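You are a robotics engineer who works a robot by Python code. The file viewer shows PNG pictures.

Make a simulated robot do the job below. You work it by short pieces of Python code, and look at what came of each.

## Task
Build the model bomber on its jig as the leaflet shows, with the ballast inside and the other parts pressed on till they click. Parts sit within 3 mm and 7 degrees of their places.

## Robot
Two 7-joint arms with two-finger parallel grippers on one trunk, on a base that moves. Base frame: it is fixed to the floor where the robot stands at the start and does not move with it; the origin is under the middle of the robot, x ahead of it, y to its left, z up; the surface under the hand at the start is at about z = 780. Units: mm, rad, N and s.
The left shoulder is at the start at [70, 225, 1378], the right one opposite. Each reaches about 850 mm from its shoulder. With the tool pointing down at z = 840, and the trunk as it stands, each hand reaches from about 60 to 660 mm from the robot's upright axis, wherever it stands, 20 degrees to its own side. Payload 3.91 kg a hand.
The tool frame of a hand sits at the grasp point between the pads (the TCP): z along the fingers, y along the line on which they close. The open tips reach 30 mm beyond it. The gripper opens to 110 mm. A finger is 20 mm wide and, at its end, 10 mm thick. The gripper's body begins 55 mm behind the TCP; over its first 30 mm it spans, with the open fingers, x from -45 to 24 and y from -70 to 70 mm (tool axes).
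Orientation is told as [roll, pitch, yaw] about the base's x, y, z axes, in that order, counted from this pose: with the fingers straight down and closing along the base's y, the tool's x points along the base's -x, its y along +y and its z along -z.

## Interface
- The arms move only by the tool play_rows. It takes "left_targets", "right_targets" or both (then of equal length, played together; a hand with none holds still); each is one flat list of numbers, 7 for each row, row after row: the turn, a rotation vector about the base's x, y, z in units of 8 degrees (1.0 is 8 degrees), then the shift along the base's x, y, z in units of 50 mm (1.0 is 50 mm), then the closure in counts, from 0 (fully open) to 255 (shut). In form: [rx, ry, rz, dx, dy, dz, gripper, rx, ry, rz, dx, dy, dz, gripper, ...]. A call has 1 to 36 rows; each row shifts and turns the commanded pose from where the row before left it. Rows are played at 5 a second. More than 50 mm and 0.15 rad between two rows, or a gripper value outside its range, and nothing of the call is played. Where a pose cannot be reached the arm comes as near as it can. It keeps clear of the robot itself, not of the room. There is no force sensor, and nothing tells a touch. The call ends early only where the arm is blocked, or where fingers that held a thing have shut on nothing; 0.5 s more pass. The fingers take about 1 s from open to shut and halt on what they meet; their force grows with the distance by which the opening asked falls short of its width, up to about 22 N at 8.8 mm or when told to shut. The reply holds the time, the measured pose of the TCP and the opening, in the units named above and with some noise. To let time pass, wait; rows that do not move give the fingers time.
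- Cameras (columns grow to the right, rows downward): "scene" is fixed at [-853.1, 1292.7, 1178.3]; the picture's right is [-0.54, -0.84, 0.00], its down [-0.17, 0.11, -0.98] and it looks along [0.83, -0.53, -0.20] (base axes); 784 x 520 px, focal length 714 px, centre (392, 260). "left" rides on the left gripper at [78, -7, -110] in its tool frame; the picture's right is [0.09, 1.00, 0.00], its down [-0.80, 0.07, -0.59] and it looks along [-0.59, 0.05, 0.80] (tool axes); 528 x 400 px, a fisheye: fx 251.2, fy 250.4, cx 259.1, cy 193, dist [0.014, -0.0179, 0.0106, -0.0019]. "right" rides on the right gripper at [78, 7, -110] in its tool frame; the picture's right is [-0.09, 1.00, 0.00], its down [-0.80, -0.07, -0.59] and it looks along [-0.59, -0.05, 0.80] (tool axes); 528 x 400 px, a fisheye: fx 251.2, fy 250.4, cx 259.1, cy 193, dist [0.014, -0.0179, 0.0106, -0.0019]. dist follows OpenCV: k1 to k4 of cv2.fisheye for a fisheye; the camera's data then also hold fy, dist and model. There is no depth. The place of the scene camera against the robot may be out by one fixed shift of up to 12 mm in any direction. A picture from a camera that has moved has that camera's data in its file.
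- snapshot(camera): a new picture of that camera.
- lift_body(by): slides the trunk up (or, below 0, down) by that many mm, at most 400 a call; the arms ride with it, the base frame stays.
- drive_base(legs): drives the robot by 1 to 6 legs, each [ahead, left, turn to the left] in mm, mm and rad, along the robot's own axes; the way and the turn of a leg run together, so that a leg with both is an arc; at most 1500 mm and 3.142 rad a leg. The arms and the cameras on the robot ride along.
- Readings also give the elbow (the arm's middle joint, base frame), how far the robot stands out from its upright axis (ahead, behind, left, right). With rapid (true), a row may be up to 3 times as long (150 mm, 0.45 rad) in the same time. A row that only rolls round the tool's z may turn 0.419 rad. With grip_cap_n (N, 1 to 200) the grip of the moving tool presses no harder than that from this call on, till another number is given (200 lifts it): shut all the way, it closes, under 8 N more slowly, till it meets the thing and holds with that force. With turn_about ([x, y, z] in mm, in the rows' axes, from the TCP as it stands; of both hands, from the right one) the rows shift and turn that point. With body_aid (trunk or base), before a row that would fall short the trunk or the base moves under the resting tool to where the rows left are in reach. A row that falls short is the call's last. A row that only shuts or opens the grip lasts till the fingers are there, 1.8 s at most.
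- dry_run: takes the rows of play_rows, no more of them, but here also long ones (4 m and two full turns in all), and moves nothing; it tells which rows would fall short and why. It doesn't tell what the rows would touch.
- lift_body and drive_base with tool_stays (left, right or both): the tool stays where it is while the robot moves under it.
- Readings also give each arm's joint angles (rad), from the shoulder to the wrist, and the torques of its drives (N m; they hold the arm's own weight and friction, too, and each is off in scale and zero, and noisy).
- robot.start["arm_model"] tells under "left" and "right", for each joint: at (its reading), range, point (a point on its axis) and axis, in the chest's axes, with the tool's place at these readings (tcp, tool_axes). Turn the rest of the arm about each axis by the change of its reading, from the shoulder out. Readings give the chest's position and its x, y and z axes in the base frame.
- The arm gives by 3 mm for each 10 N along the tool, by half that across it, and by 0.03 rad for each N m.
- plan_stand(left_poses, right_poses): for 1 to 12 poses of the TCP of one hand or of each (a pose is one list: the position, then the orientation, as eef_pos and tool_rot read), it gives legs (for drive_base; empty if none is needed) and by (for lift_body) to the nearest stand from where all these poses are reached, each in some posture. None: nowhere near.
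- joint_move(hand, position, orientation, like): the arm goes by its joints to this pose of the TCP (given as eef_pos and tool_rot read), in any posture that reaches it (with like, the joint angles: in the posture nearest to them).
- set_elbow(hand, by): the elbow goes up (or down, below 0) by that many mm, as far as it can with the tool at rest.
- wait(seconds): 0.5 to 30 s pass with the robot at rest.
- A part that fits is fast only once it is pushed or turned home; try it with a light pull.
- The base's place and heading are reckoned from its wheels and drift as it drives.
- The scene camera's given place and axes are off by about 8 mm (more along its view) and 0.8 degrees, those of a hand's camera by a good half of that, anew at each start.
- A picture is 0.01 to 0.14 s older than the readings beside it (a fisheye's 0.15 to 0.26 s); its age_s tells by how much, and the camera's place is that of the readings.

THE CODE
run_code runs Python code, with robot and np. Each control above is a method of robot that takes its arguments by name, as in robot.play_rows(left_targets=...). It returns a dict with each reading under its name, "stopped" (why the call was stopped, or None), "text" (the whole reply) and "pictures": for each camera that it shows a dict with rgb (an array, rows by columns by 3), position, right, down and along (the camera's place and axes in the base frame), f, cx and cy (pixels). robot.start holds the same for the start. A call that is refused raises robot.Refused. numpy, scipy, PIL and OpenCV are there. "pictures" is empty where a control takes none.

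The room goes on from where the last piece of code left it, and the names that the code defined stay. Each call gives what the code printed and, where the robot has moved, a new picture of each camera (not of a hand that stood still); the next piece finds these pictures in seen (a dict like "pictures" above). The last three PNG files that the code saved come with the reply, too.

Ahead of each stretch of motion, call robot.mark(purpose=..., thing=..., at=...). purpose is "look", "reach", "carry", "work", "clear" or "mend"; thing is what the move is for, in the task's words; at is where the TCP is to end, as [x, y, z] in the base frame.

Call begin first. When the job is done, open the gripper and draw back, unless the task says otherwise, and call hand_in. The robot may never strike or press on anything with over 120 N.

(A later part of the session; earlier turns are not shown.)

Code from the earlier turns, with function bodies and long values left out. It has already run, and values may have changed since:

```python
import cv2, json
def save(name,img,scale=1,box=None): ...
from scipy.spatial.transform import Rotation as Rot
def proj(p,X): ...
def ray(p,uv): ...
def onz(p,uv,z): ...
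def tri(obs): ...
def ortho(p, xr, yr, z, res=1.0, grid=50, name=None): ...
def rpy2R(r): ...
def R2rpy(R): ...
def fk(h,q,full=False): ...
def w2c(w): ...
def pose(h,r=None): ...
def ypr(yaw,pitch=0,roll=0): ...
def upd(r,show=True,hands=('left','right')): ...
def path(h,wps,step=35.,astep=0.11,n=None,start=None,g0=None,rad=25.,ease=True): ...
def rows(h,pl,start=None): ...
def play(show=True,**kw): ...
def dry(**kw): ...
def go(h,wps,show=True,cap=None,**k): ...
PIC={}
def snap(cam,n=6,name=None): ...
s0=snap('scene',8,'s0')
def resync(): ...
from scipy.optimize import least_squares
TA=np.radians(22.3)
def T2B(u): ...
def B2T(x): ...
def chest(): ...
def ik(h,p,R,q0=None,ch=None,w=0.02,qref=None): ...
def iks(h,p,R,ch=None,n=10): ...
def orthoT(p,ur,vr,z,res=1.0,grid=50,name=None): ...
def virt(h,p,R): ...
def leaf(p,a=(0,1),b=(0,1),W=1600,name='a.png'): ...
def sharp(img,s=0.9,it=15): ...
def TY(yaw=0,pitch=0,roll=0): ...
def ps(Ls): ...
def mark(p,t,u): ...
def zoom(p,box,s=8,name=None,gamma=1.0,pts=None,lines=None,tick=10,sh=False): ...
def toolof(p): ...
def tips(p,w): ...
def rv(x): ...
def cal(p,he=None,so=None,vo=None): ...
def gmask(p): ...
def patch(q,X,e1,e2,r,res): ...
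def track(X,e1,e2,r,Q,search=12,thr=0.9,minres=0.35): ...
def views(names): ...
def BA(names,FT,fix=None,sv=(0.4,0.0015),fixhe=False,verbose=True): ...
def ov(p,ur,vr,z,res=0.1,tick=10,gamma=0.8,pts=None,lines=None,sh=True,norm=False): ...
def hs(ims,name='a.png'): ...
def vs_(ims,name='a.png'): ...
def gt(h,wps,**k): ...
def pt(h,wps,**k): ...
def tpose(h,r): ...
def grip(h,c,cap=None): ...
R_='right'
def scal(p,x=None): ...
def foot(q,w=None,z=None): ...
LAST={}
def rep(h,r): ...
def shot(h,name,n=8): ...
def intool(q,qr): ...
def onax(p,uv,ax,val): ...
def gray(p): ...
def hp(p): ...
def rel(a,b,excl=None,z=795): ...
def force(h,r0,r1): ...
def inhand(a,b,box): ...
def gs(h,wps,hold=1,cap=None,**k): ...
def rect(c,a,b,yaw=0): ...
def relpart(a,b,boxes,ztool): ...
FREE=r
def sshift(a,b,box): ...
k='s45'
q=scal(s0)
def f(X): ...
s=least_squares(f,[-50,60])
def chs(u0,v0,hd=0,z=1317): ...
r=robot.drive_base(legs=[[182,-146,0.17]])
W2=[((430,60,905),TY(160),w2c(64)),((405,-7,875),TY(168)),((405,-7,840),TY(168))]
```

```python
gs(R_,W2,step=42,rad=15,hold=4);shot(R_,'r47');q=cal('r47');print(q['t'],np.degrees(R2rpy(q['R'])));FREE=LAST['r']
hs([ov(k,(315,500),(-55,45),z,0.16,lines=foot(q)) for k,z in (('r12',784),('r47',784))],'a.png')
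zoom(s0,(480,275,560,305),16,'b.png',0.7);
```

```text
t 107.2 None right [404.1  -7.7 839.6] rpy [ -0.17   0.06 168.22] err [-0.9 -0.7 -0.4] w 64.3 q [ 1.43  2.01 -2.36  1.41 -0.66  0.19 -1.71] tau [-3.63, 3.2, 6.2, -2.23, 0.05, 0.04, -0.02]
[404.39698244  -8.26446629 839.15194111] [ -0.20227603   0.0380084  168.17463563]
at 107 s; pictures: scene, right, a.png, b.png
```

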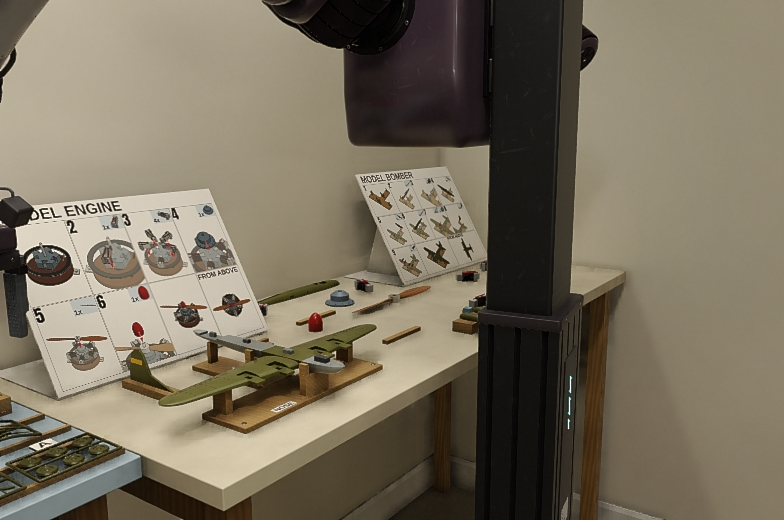

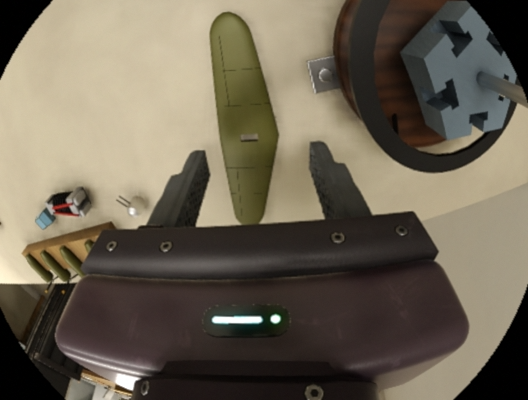

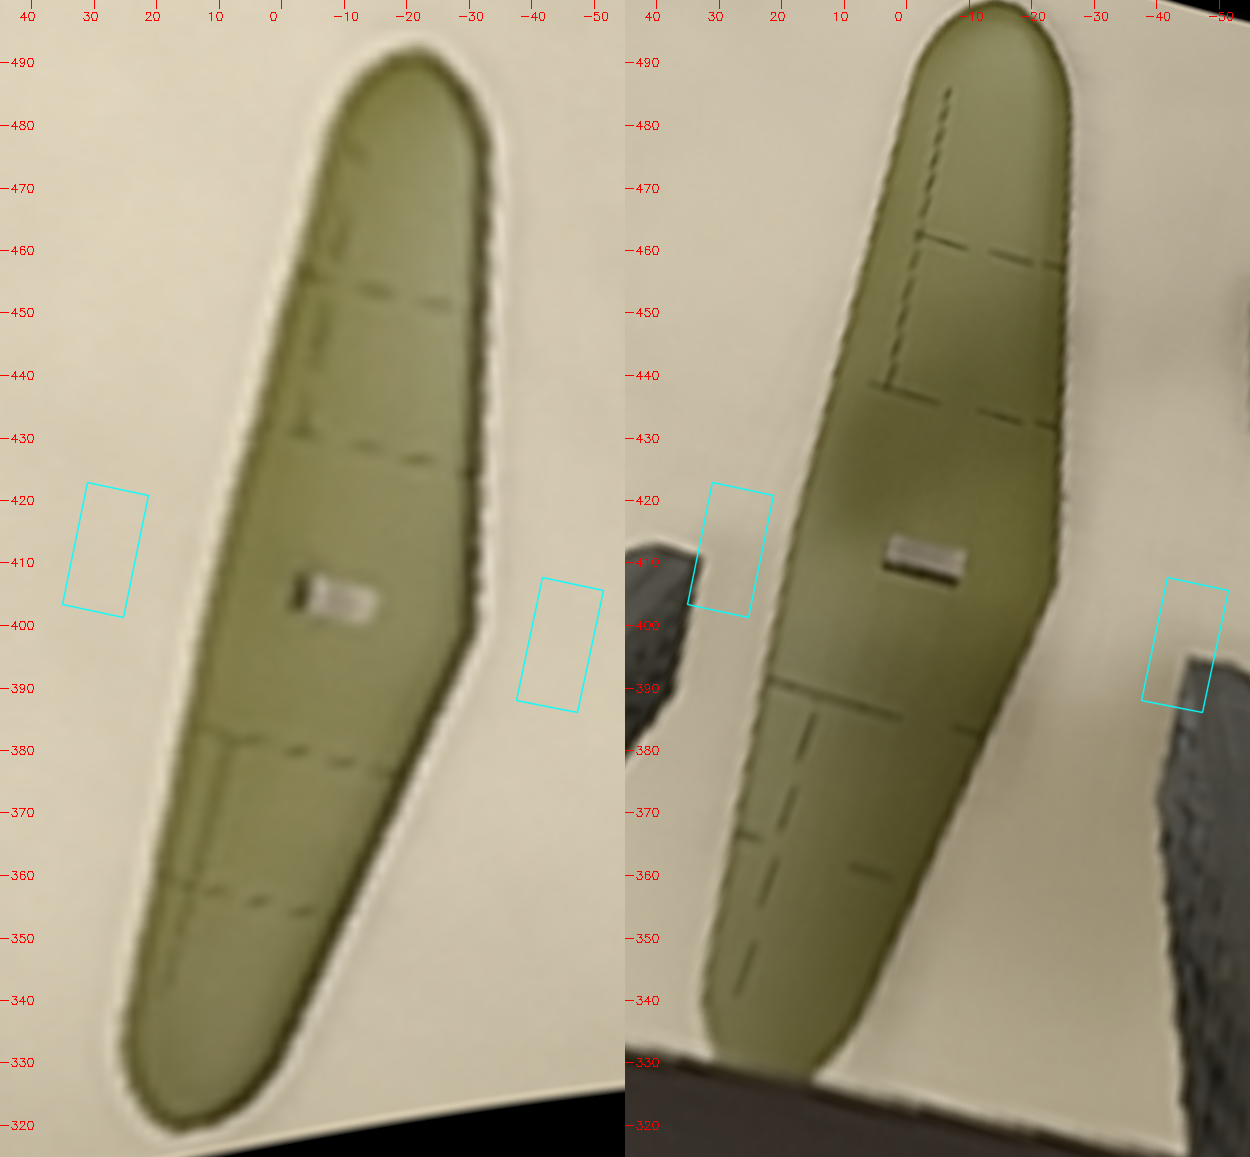

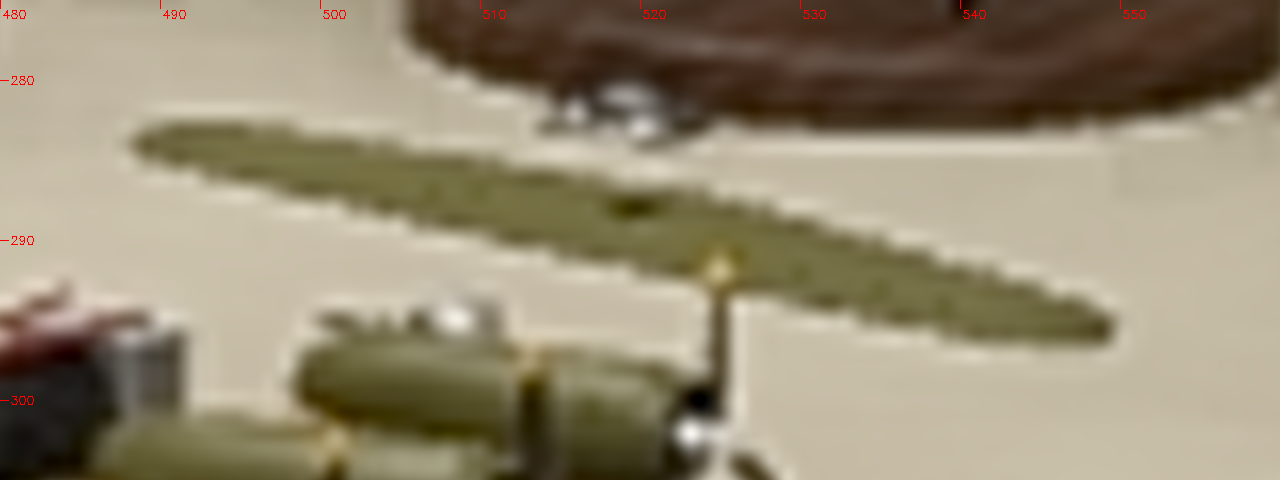

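```python
r=gs(R_,[((411,-1.8,825),TY(167.1),w2c(56)),((411,-1.8,814),TY(167.1))],step=8,rad=4,hold=4);shot(R_,'r48');FREE=r
r=gs(R_,[((411,-1.8,810.3),TY(167.1))],step=2,hold=3);shot(R_,'r49');print(force(R_,FREE,r));rel('r48','r49',[(330,0,528,190)],z=784)
q=cal('r49');print(q['t'],np.degrees(R2rpy(q['R'])))
hs([ov(k,(360,480),(-50,45),z,0.125,lines=foot(q)) for k,z in (('r48',784),('r49',784))],'a.png')
```

```text
t 109.1 None right [410.3  -2.  814.4] rpy [ -0.17   0.   167.3 ] err [-0.7 -0.2  0.4] w 56.3 q [ 1.51  1.95 -2.5   1.37 -0.6   0.19 -1.66] tau [-2.8, 1.35, 5.43, -2.48, 0.14, 0.13, -0.05]
t 110.6 None right [409.4  -2.3 810.6] rpy [ -0.17   0.   167.3 ] err [-1.6 -0.5  0.3] w 56.3 q [ 1.52  1.94 -2.52  1.36 -0.59  0.19 -1.65] tau [-2.41, 0.96, 5.29, -2.38, 0.11, 0.11, -0.04]
[ 0.2  0.  -1.5]
moved [-0.43 -0.26 -3.33] [-0.03 -0.17  0.05] n 61 res 0.13
[409.45921215  -2.57383298 810.39909998] [ -0.20576869  -0.0616059  167.34769423]
at 111 s; pictures: scene, right, a.png
```

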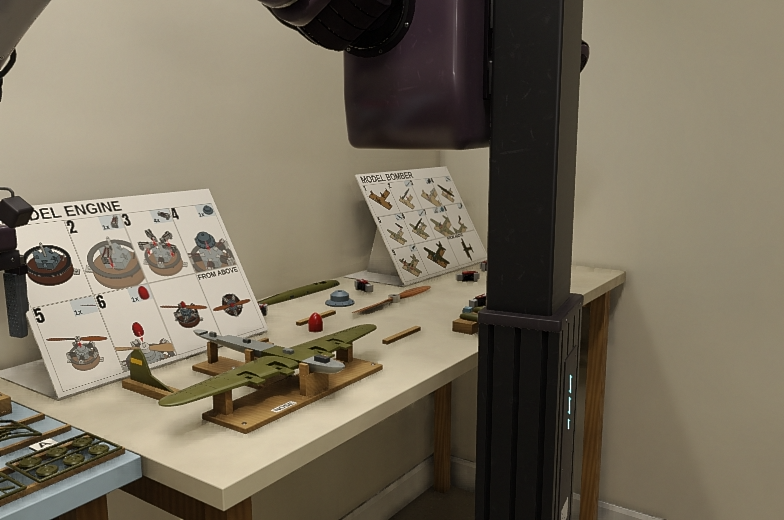

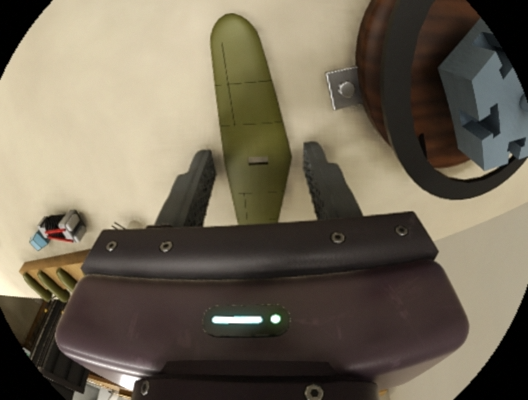

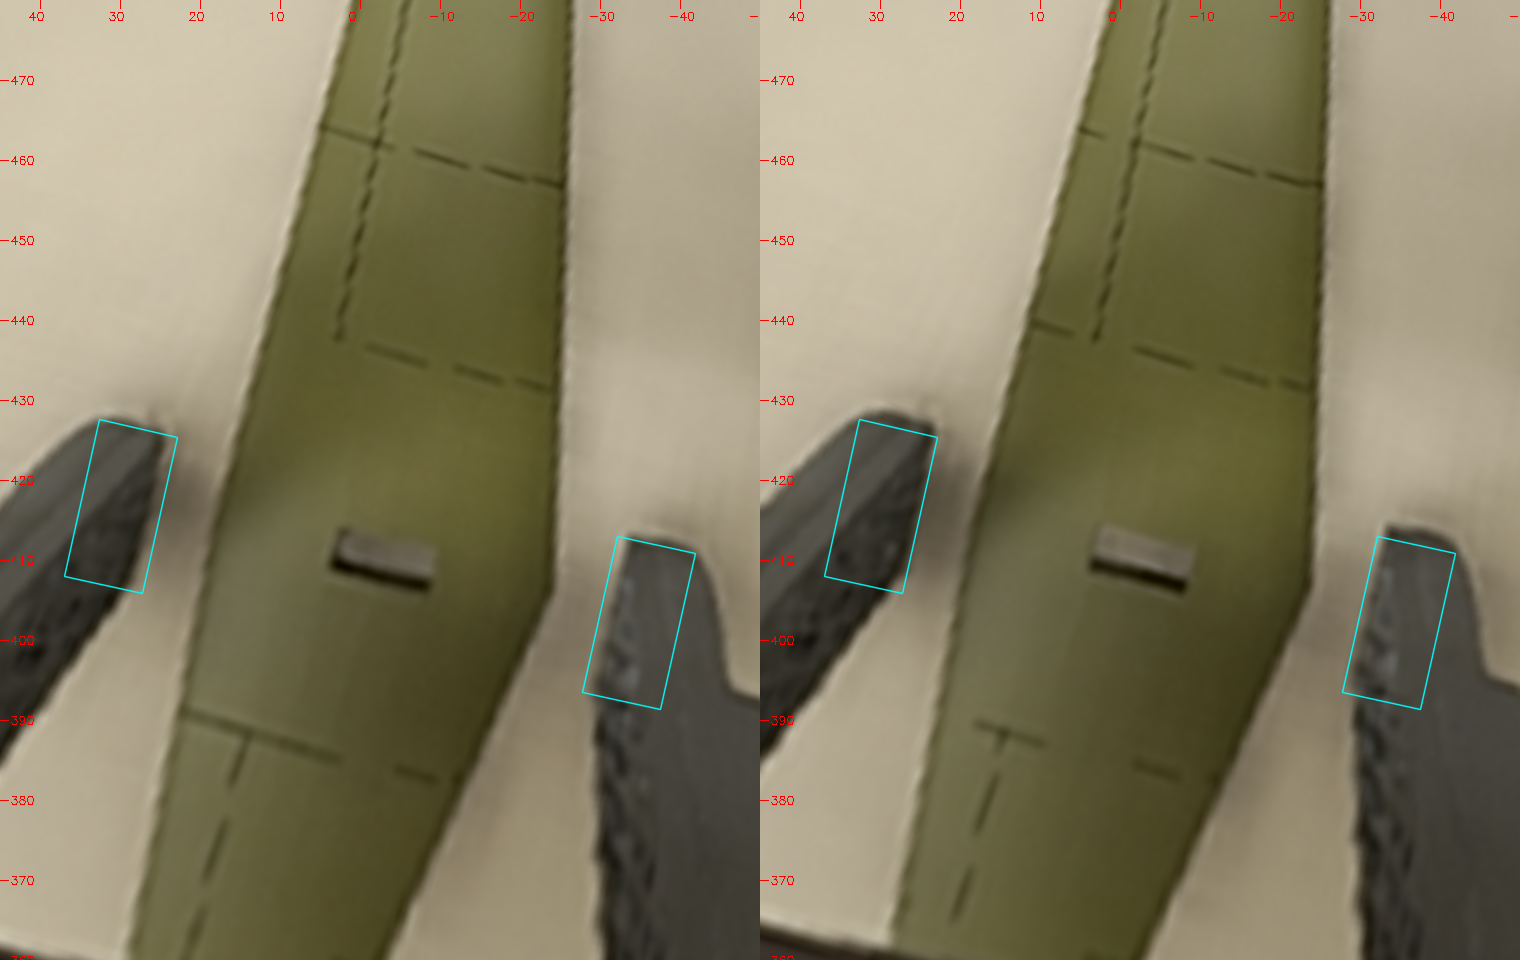

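```python
r=gs(R_,[((411.5,-1.8,809.2),TY(167.1))],step=2,hold=3);shot(R_,'r50');print(force(R_,FREE,r));x=rel('r49','r50',[(330,0,528,190)],z=784)
if x[2]>-0.6:
    grip(R_,255,cap=9);shot(R_,'r51');q=cal('r51');print(q['t'],np.degrees(R2rpy(q['R'])))
    hs([ov(k,(360,480),(-50,45),z,0.125,lines=foot(q)) for k,z in (('r50',784),('r51',784))],'a.png')
```

```text
t 111.5 None right [410.1  -1.7 809.9] rpy [  0.    -0.11 167.36] err [-1.4  0.1  0.7] w 56.6 q [ 1.53  1.94 -2.53  1.36 -0.58  0.19 -1.65] tau [-2.37, 0.89, 4.98, -2.19, 0.27, 0.29, -0.04]
[ 0.6  0.2 -4. ]
moved [ 0.14  0.78 -0.48] [-0.2  -0.07 -0.01] n 54 res 0.1
t 113.1 None right [410.5  -2.1 809.9] rpy [  0.    -0.11 167.36] err [-1.  -0.3  0.7] w 43.7 q [ 1.52  1.94 -2.53  1.36 -0.58  0.19 -1.65] tau [-2.3, 1.0, 5.2, -2.67, 0.18, -0.09, -0.02]
[410.33949049  -3.08103929 809.98306607] [ -0.00707331  -0.08093552 167.36470647]
at 113 s; pictures: scene, right, a.png
```

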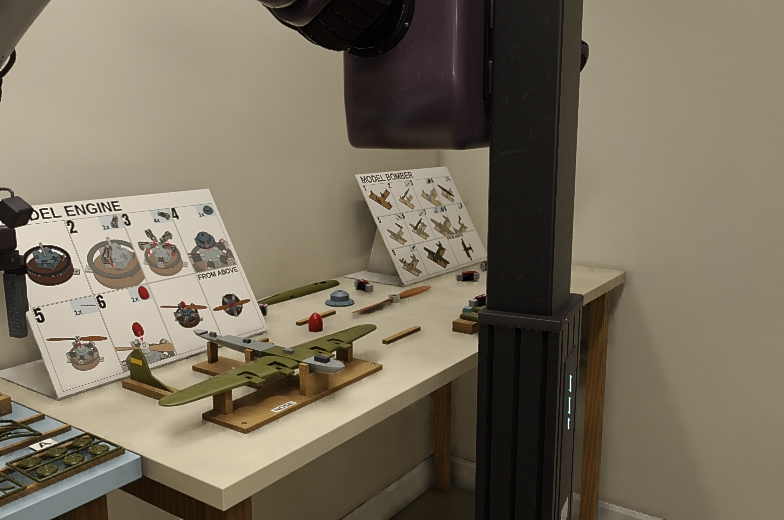

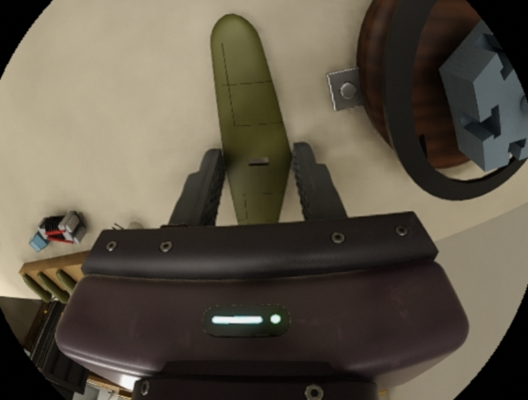

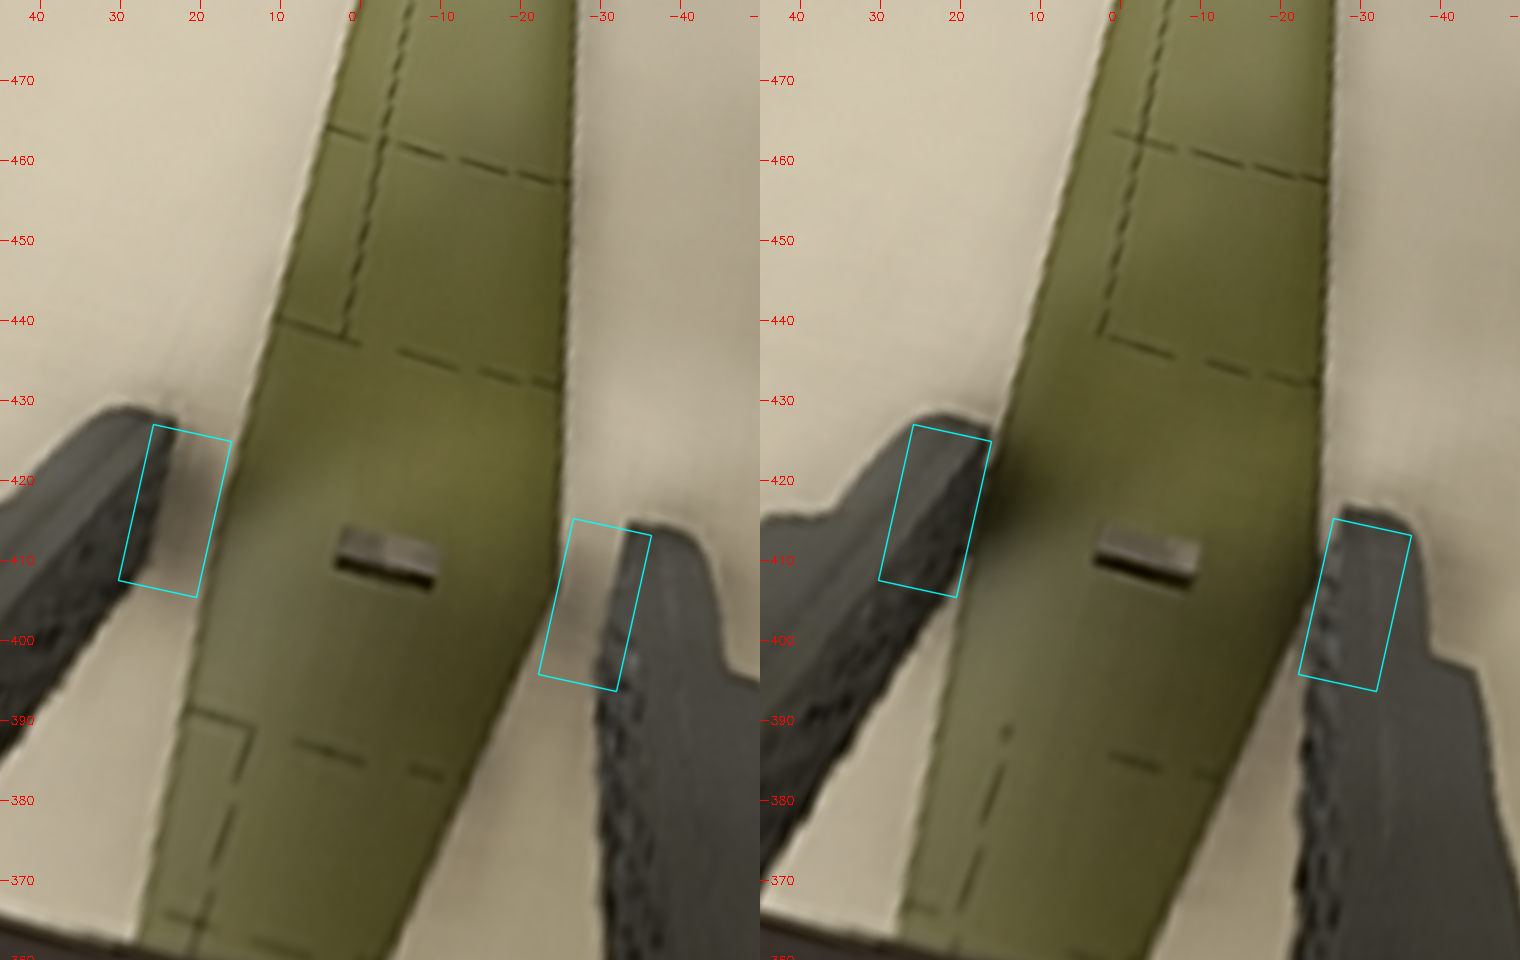

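```python
mark('carry','tailplane',(576,786,867))
r=gs(R_,[((411.5,-1.8,835),TY(167.1))],step=7,hold=1);shot(R_,'r52',4)
hs([zoom(PIC[k],(170,0,350,230),4,None,0.7,tick=20) for k in ('r51','r52')])
W3=[((415,5,885),TY(165)),((470,200,910),TY(145)),((570,730,910),TY(92)),((576,786,895),TY(90)),((576,786,880),TY(90))]
dry(right=pt(R_,W3+[((576,786,862),TY(90))],step=42));
```

```text
t 114.5 None right [409.7  -1.8 835.3] rpy [  0.    -0.11 167.36] err [-1.8  0.   0.3] w 43.8 q [ 1.42  2.   -2.36  1.44 -0.66  0.17 -1.68] tau [-2.88, 2.68, 5.62, -2.59, 0.14, 0.2, -0.05]
every row is in reach
at 115 s; pictures: scene, right, a.png
```

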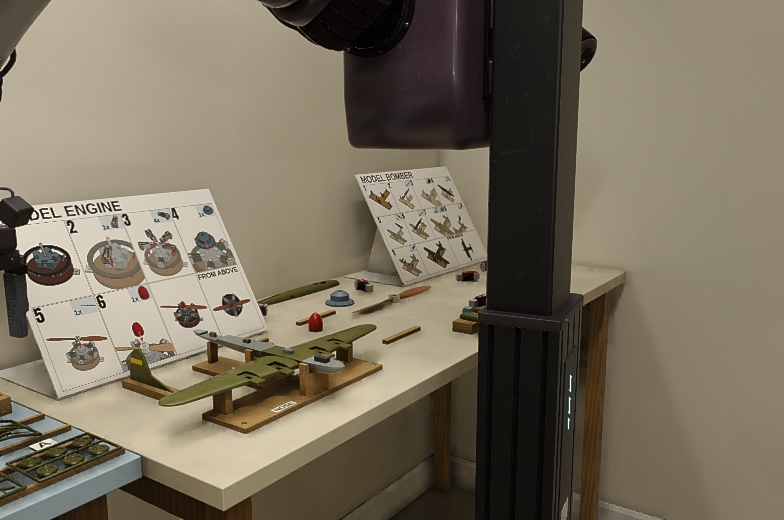

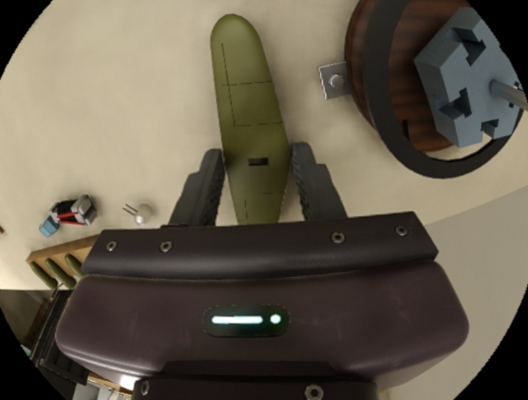

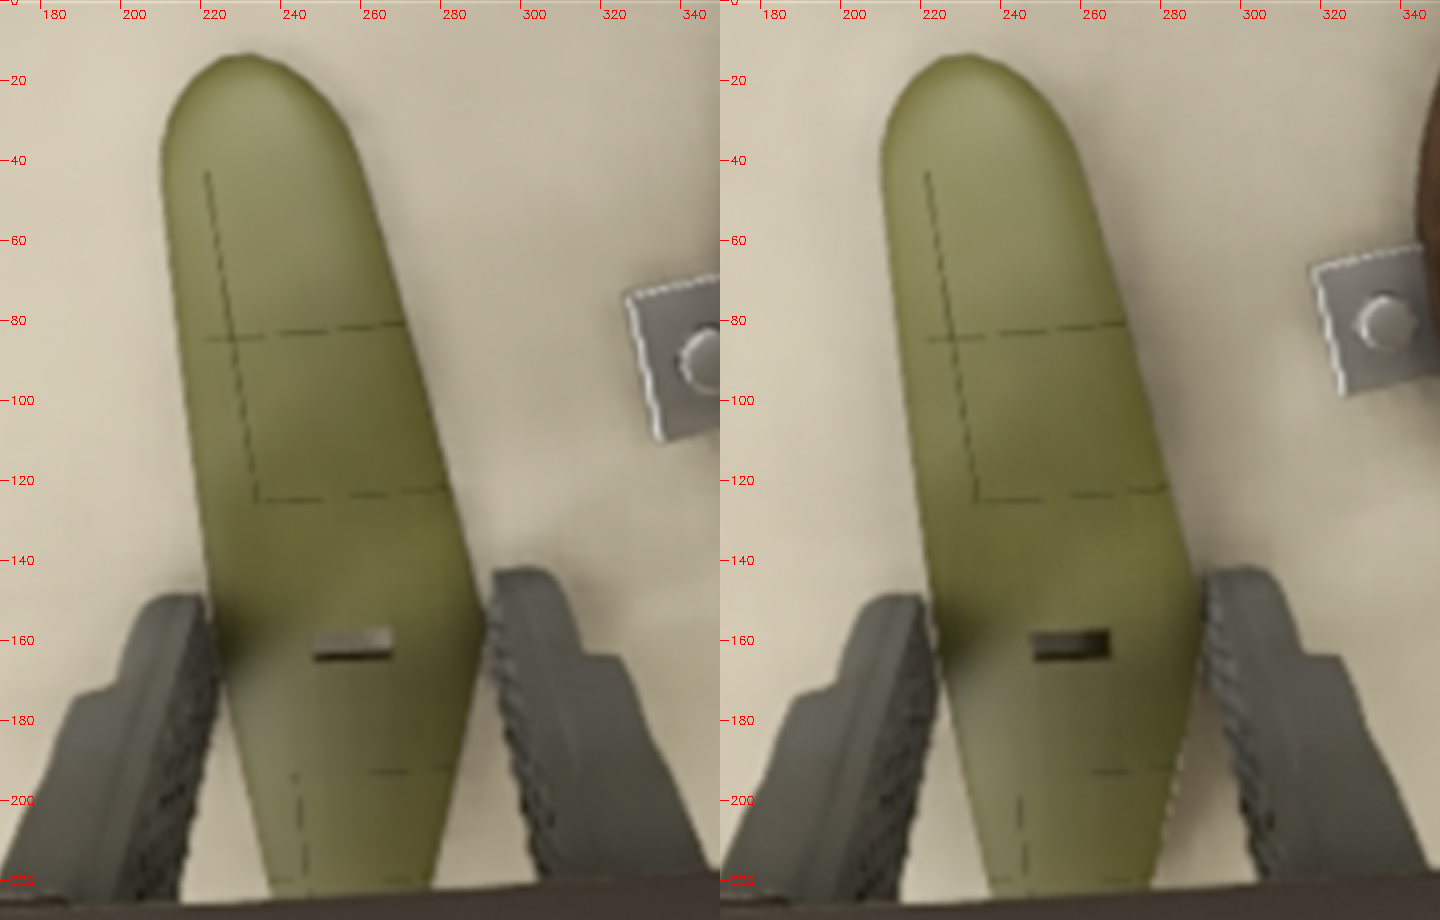

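```python
r=gs(R_,W3,step=36,rad=15,hold=4);shot(R_,'r53');q=cal('r53');print(q['t'],np.degrees(R2rpy(q['R'])));FREE=r
hs([ov('r53',(480,635),(750,825),z,0.13) for z in (q['t'][2]-26,836.5)],'a.png')
hs([ov('r53',(300,635),(690,860),836.5,0.3,tick=20)],'b.png')
```

```text
t 121.2 None right [575.  784.  879.8] rpy [-0.29  0.06 89.89] err [-1.  -2.  -0.2] w 43.4 q [ 1.38 -0.1  -1.93  1.38 -1.2  -0.14  1.68] tau [15.28, -1.19, 8.44, 0.37, 0.15, 0.17, -0.07]
[574.96507487 784.09658705 879.390151  ] [-0.32011748  0.0893229  89.9538792 ]
at 121 s; pictures: scene, right, a.png, b.png
```

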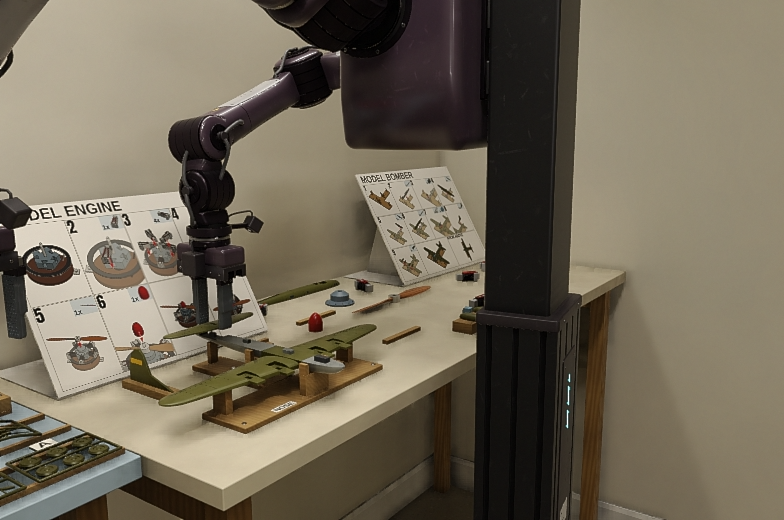

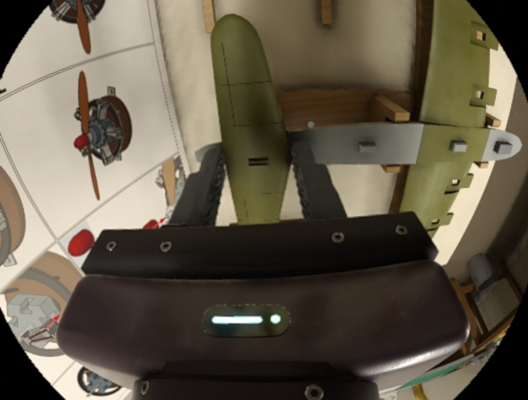

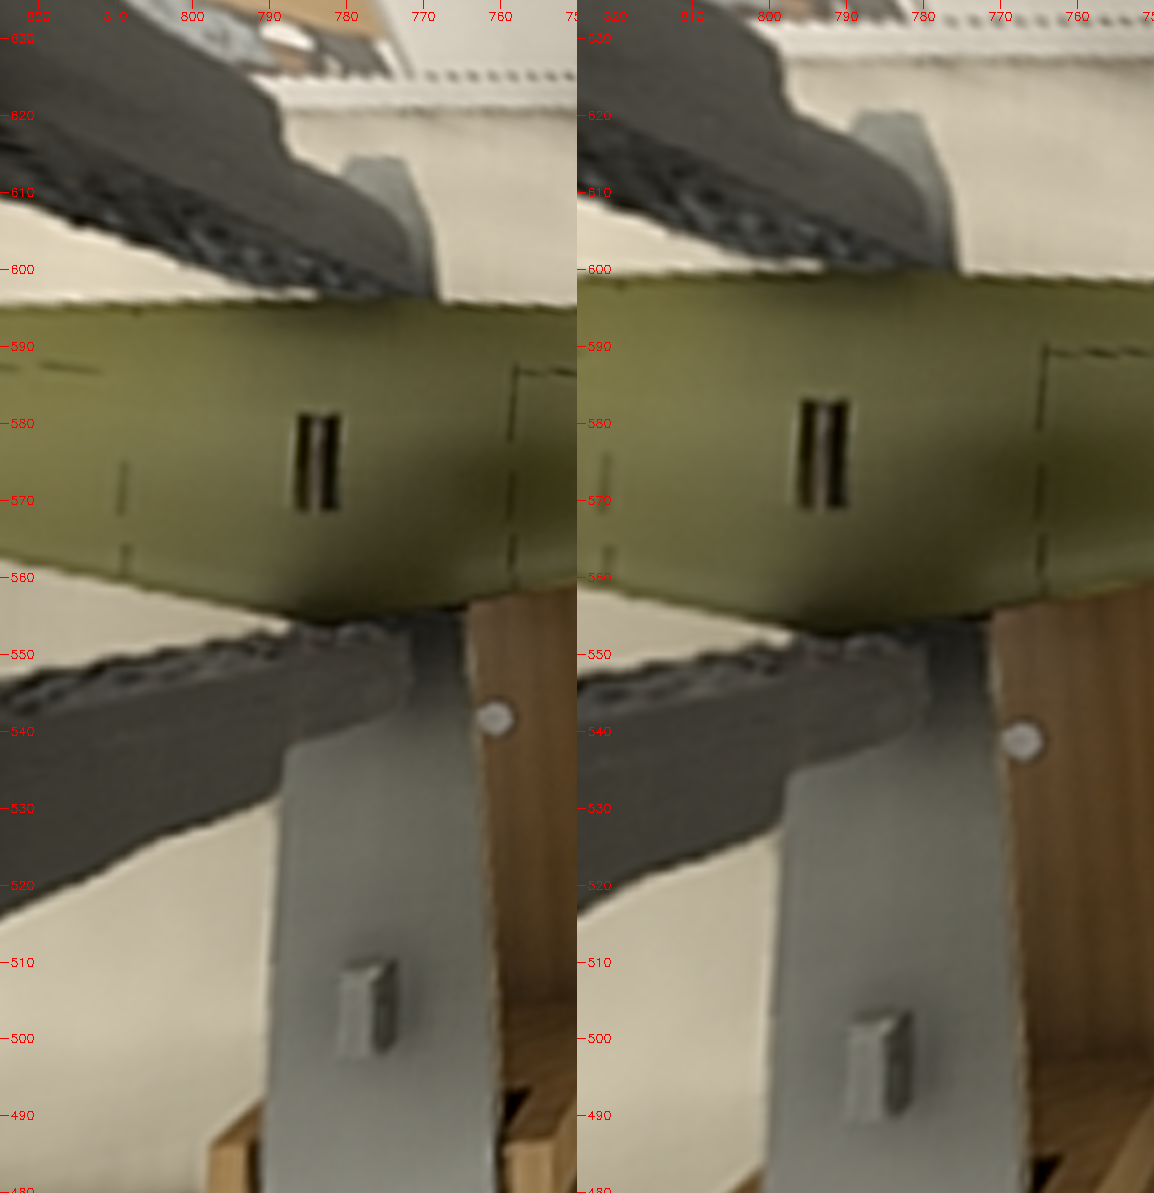

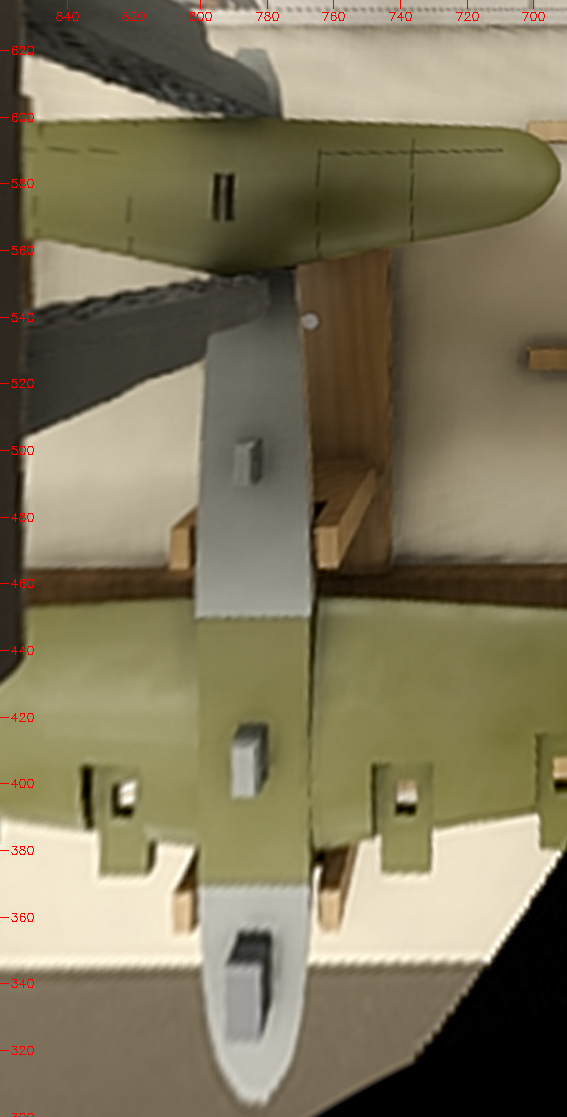

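```python
r=gs(R_,[((576.7,786.8,875),TY(90.4)),((576.7,786.8,867),TY(90.4))],step=3,rad=1,hold=3)
shot(R_,'r54');q=cal('r54');print(q['t'],force(R_,FREE,r))
hs([ov('r54',(480,635),(750,825),z,0.13) for z in (q['t'][2]-26,836)],'a.png')
s6=snap('scene',6,'s54');zoom(s6,(150,300,290,380),10,'b.png',0.8);
```

```text
t 123.1 None right [574.4 785.8 866.7] rpy [-0.34  0.23 90.4 ] err [-2.3 -1.  -0.3] w 43.6 q [ 1.35 -0.12 -1.95  1.34 -1.18 -0.14  1.65] tau [15.17, -1.86, 8.19, 0.29, 0.08, 0.12, -0.02]
[574.78204636 785.54460119 866.66088956] [-0.1 -0.  -0.5]
at 123 s; pictures: scene, right, a.png, b.png
```

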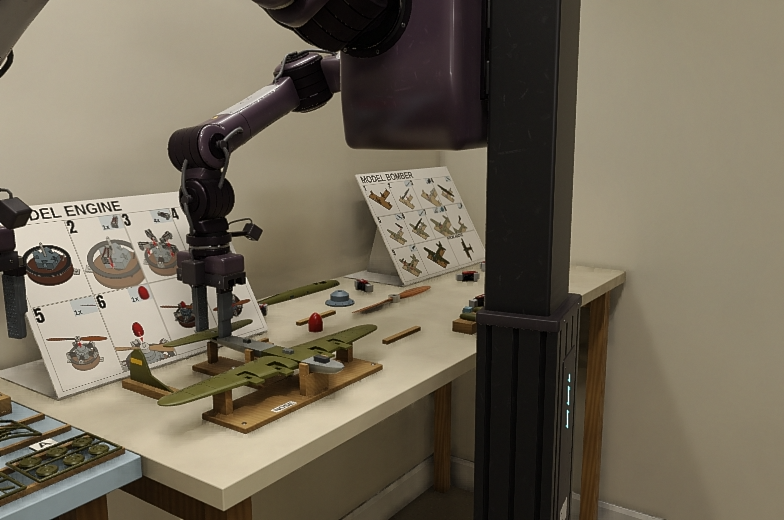

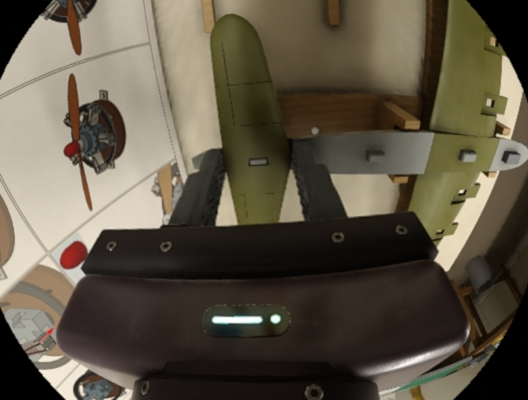

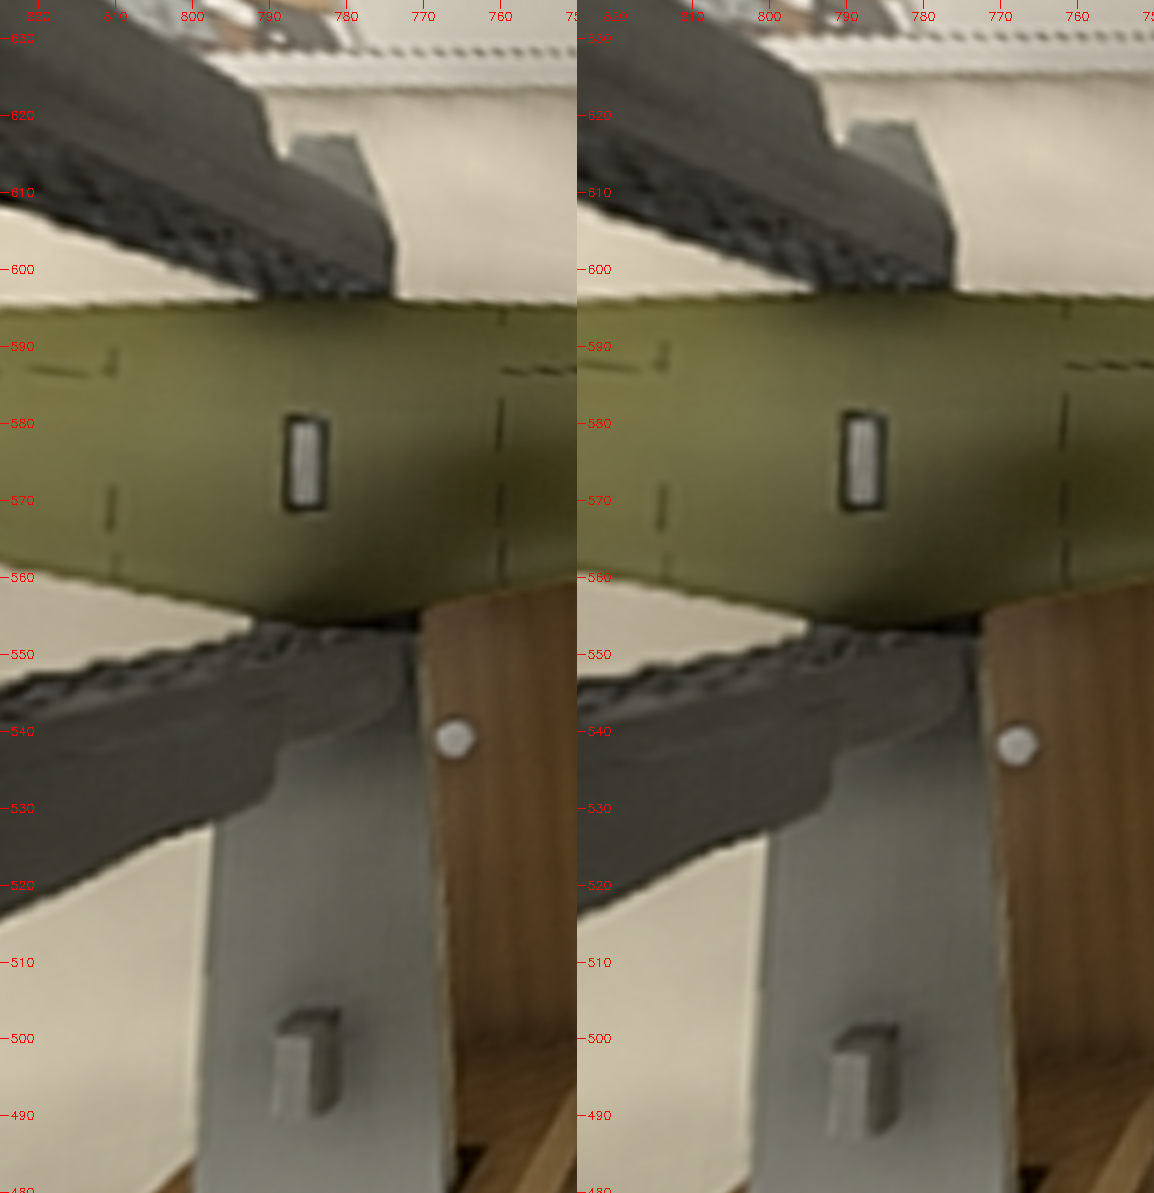

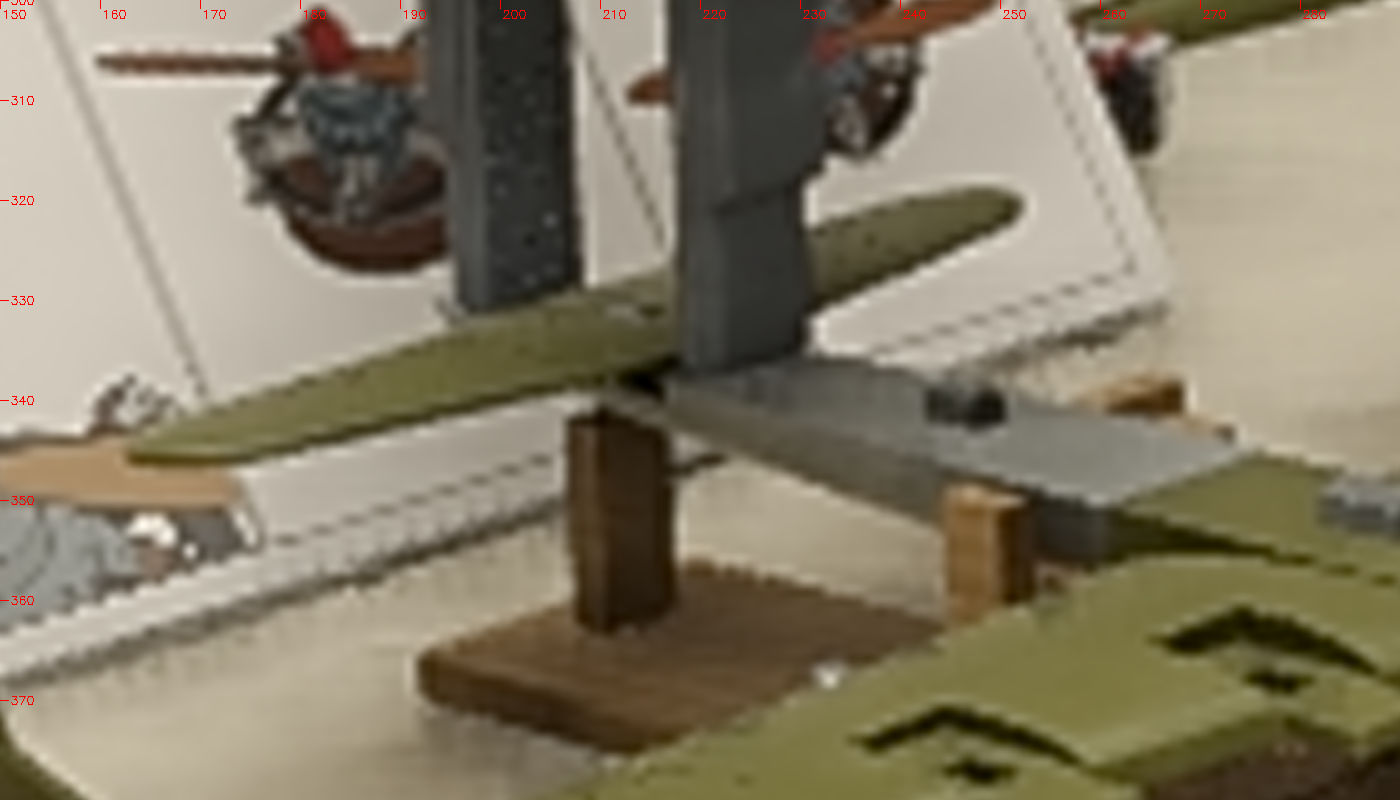

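```python
mark('work','tailplane',(576.7,786.6,865))
grip(R_,w2c(52),cap=200)
pl=[(T2B((576.9,786.6,z)),TY(90.4),w2c(w)) for z,w in ((871,52),(875,52),(876,36),(876,19),(874,19),(872,19),(872,19),(872,19),(872,19))]
r=rep(R_,play(False,right=pl));FREE=r
shot(R_,'r55');q=cal('r55');print(q['t'])
hs([ov('r55',(480,635),(730,845),z,0.13,lines=foot(q)) for z in (836,)],'a.png')
s6=snap('scene',6,'s55');zoom(s6,(150,300,290,380),10,'b.png',0.8);
```

```text
t 123.9 None right [574.3 785.7 866.4] rpy [-0.23  0.34 90.52] err [-2.4 -1.1 -0.6] w 52.0 q [ 1.35 -0.12 -1.95  1.34 -1.18 -0.14  1.65] tau [15.19, -1.28, 8.15, 0.01, 0.09, 0.15, -0.04]
t 126.2 None right [575.  786.6 873.7] rpy [ 0.17  0.   90.4 ] err [-1.9 -0.   1.7] w 18.8 q [ 1.36 -0.11 -1.94  1.35 -1.19 -0.13  1.66] tau [14.8, -1.12, 8.22, 0.23, 0.1, 0.14, -0.04]
[575.21876647 786.3347047  872.77713079]
at 126 s; pictures: scene, right, a.png, b.png
```

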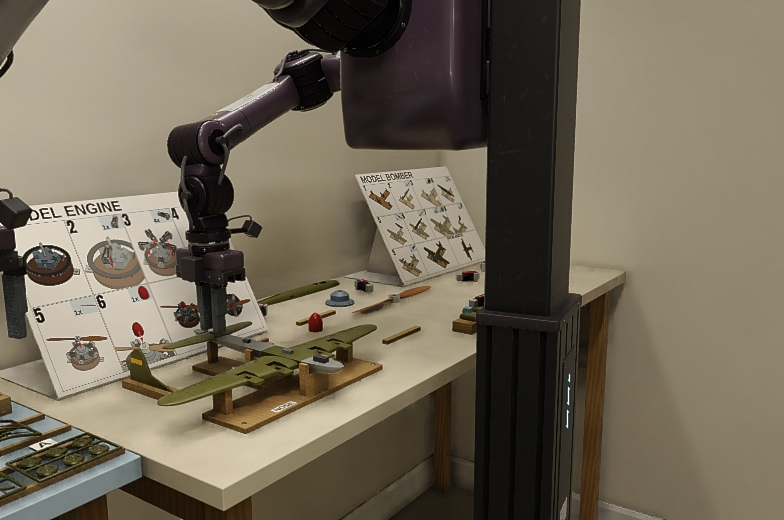

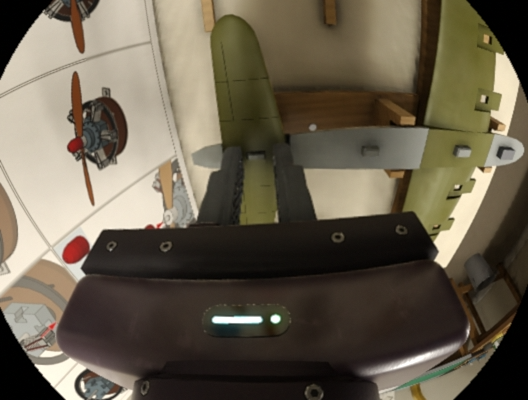

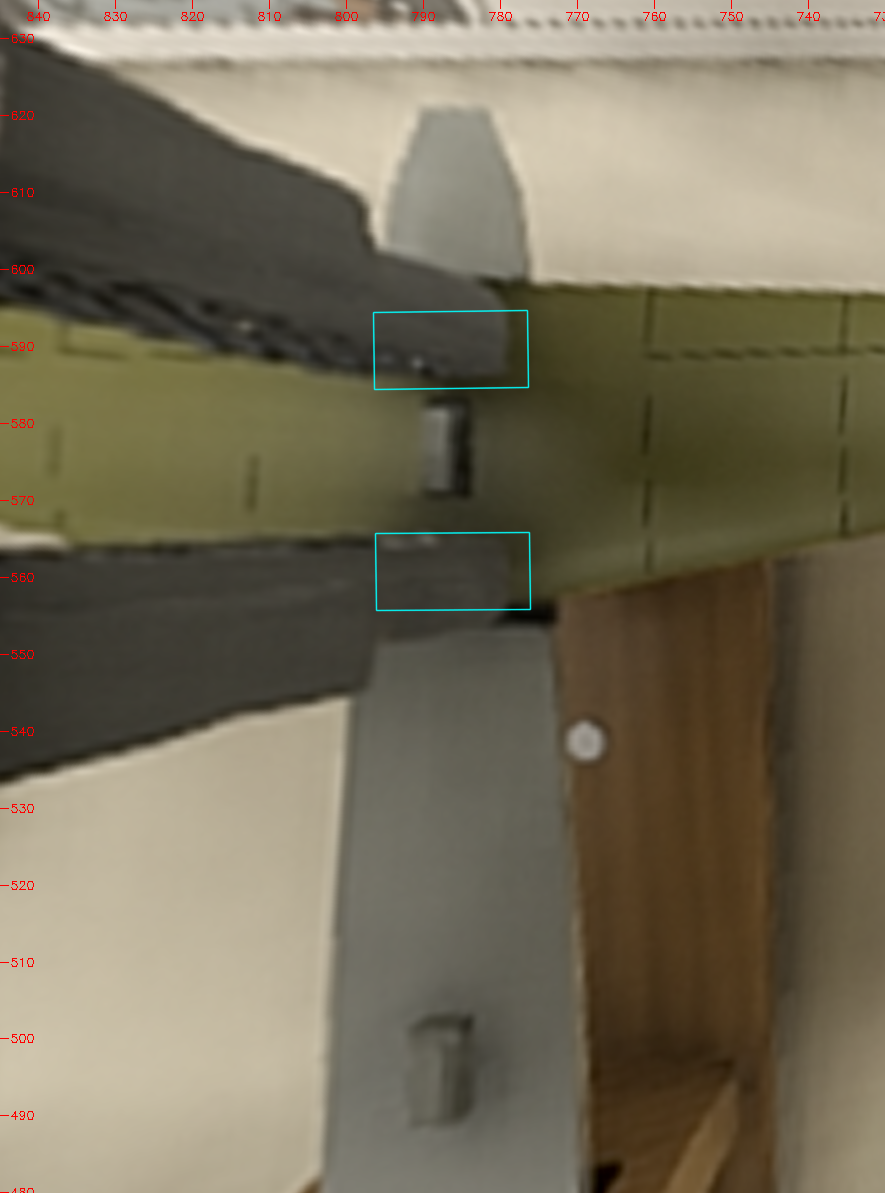

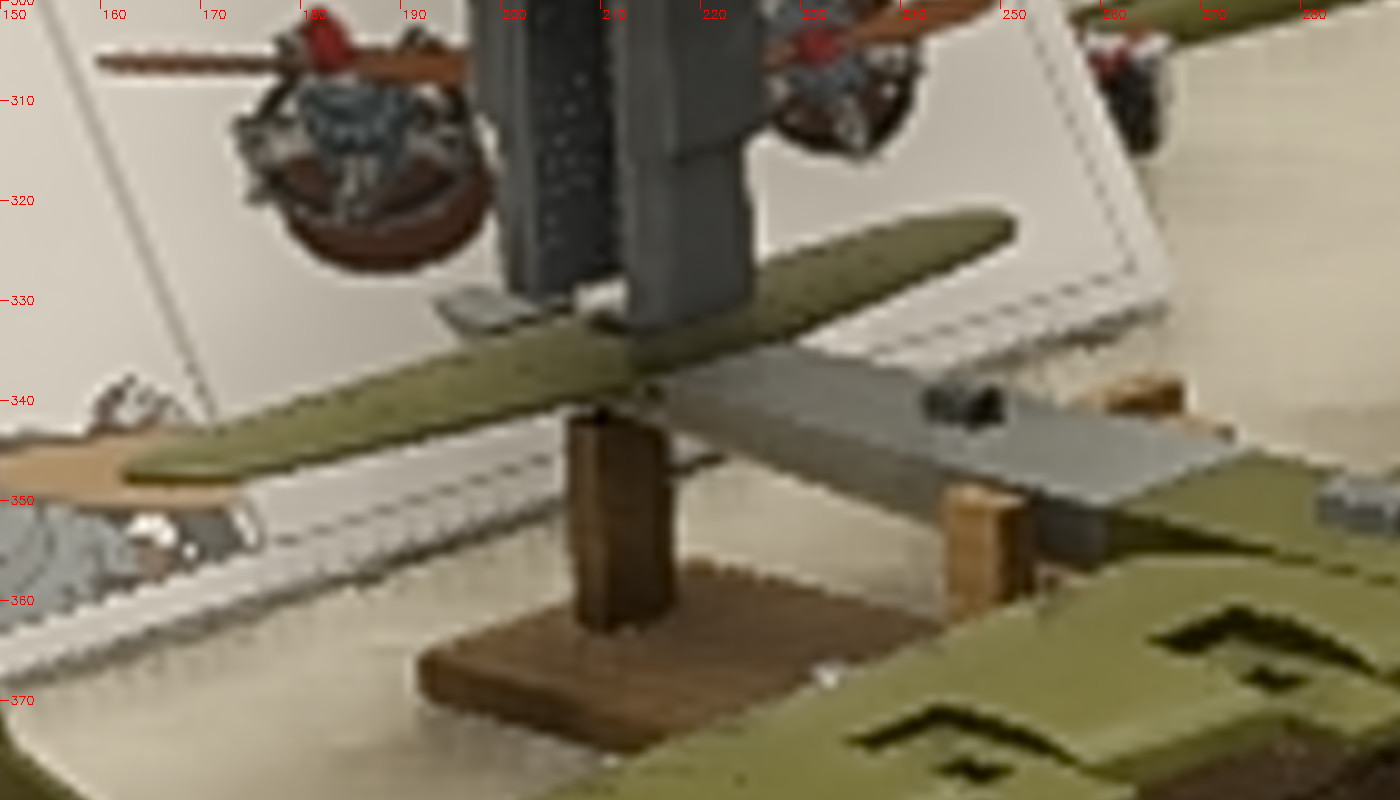

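```python
r=gs(R_,[((578,786.6,870),TY(90.4)),((578,786.6,858.5),TY(90.4))],step=3.5,rad=1,hold=1);snap('scene',6,'s56')
TB=[(159,339,182,352),(236,318,254,330)]
print('F',force(R_,FREE,r),[sshift('s55','s56',b) for b in TB],'wing',sshift('s55','s56',(233,367,264,380)))
mark('clear','tailplane',(570,735,915))
gs(R_,[((578,786.6,895),TY(90)),((570,735,915),TY(90),w2c(52))],step=28,rad=12,hold=3);shot(R_,'r57');snap('scene',6,'s57')
print([sshift('s55','s57',b) for b in TB],'wing',sshift('s55','s57',(233,367,264,380)))
hs([ov('r57',(300,635),(680,890),836,0.25,tick=20)],'a.png')
zoom(PIC['s57'],(150,270,350,380),8,'b.png',0.8);
vs_([ov(k,(770,860),(150,520),790,0.25,tick=20) for k in ('r0','r2','r4')],'c.png')
```

```text
t 128.0 None right [576.3 786.4 863.8] rpy [ 0.06  0.11 90.52] err [-1.7 -0.2  5.3] w 18.8 q [ 1.34 -0.12 -1.95  1.32 -1.18 -0.14  1.63] tau [9.9, -1.28, 3.67, -0.3, 0.5, -0.15, 0.04]
F [  0.4   1.8 -18. ] [array([0.17, 1.47]), array([-0.23,  1.46])] wing [ 0.32 -0.51]
t 129.6 None right [567.5 734.9 914.8] rpy [-0.06  0.4  90.11] err [-2.5 -0.1 -0.2] w 51.8 q [ 1.44  0.08 -1.89  1.66 -1.26 -0.16  1.76] tau [14.26, -0.88, 8.49, 0.2, 0.09, 0.17, -0.04]
[array([0.07, 0.47]), array([0.68, 0.68])] wing [-0.25  0.03]
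at 130 s; pictures: scene, right, a.png, b.png, c.png
```

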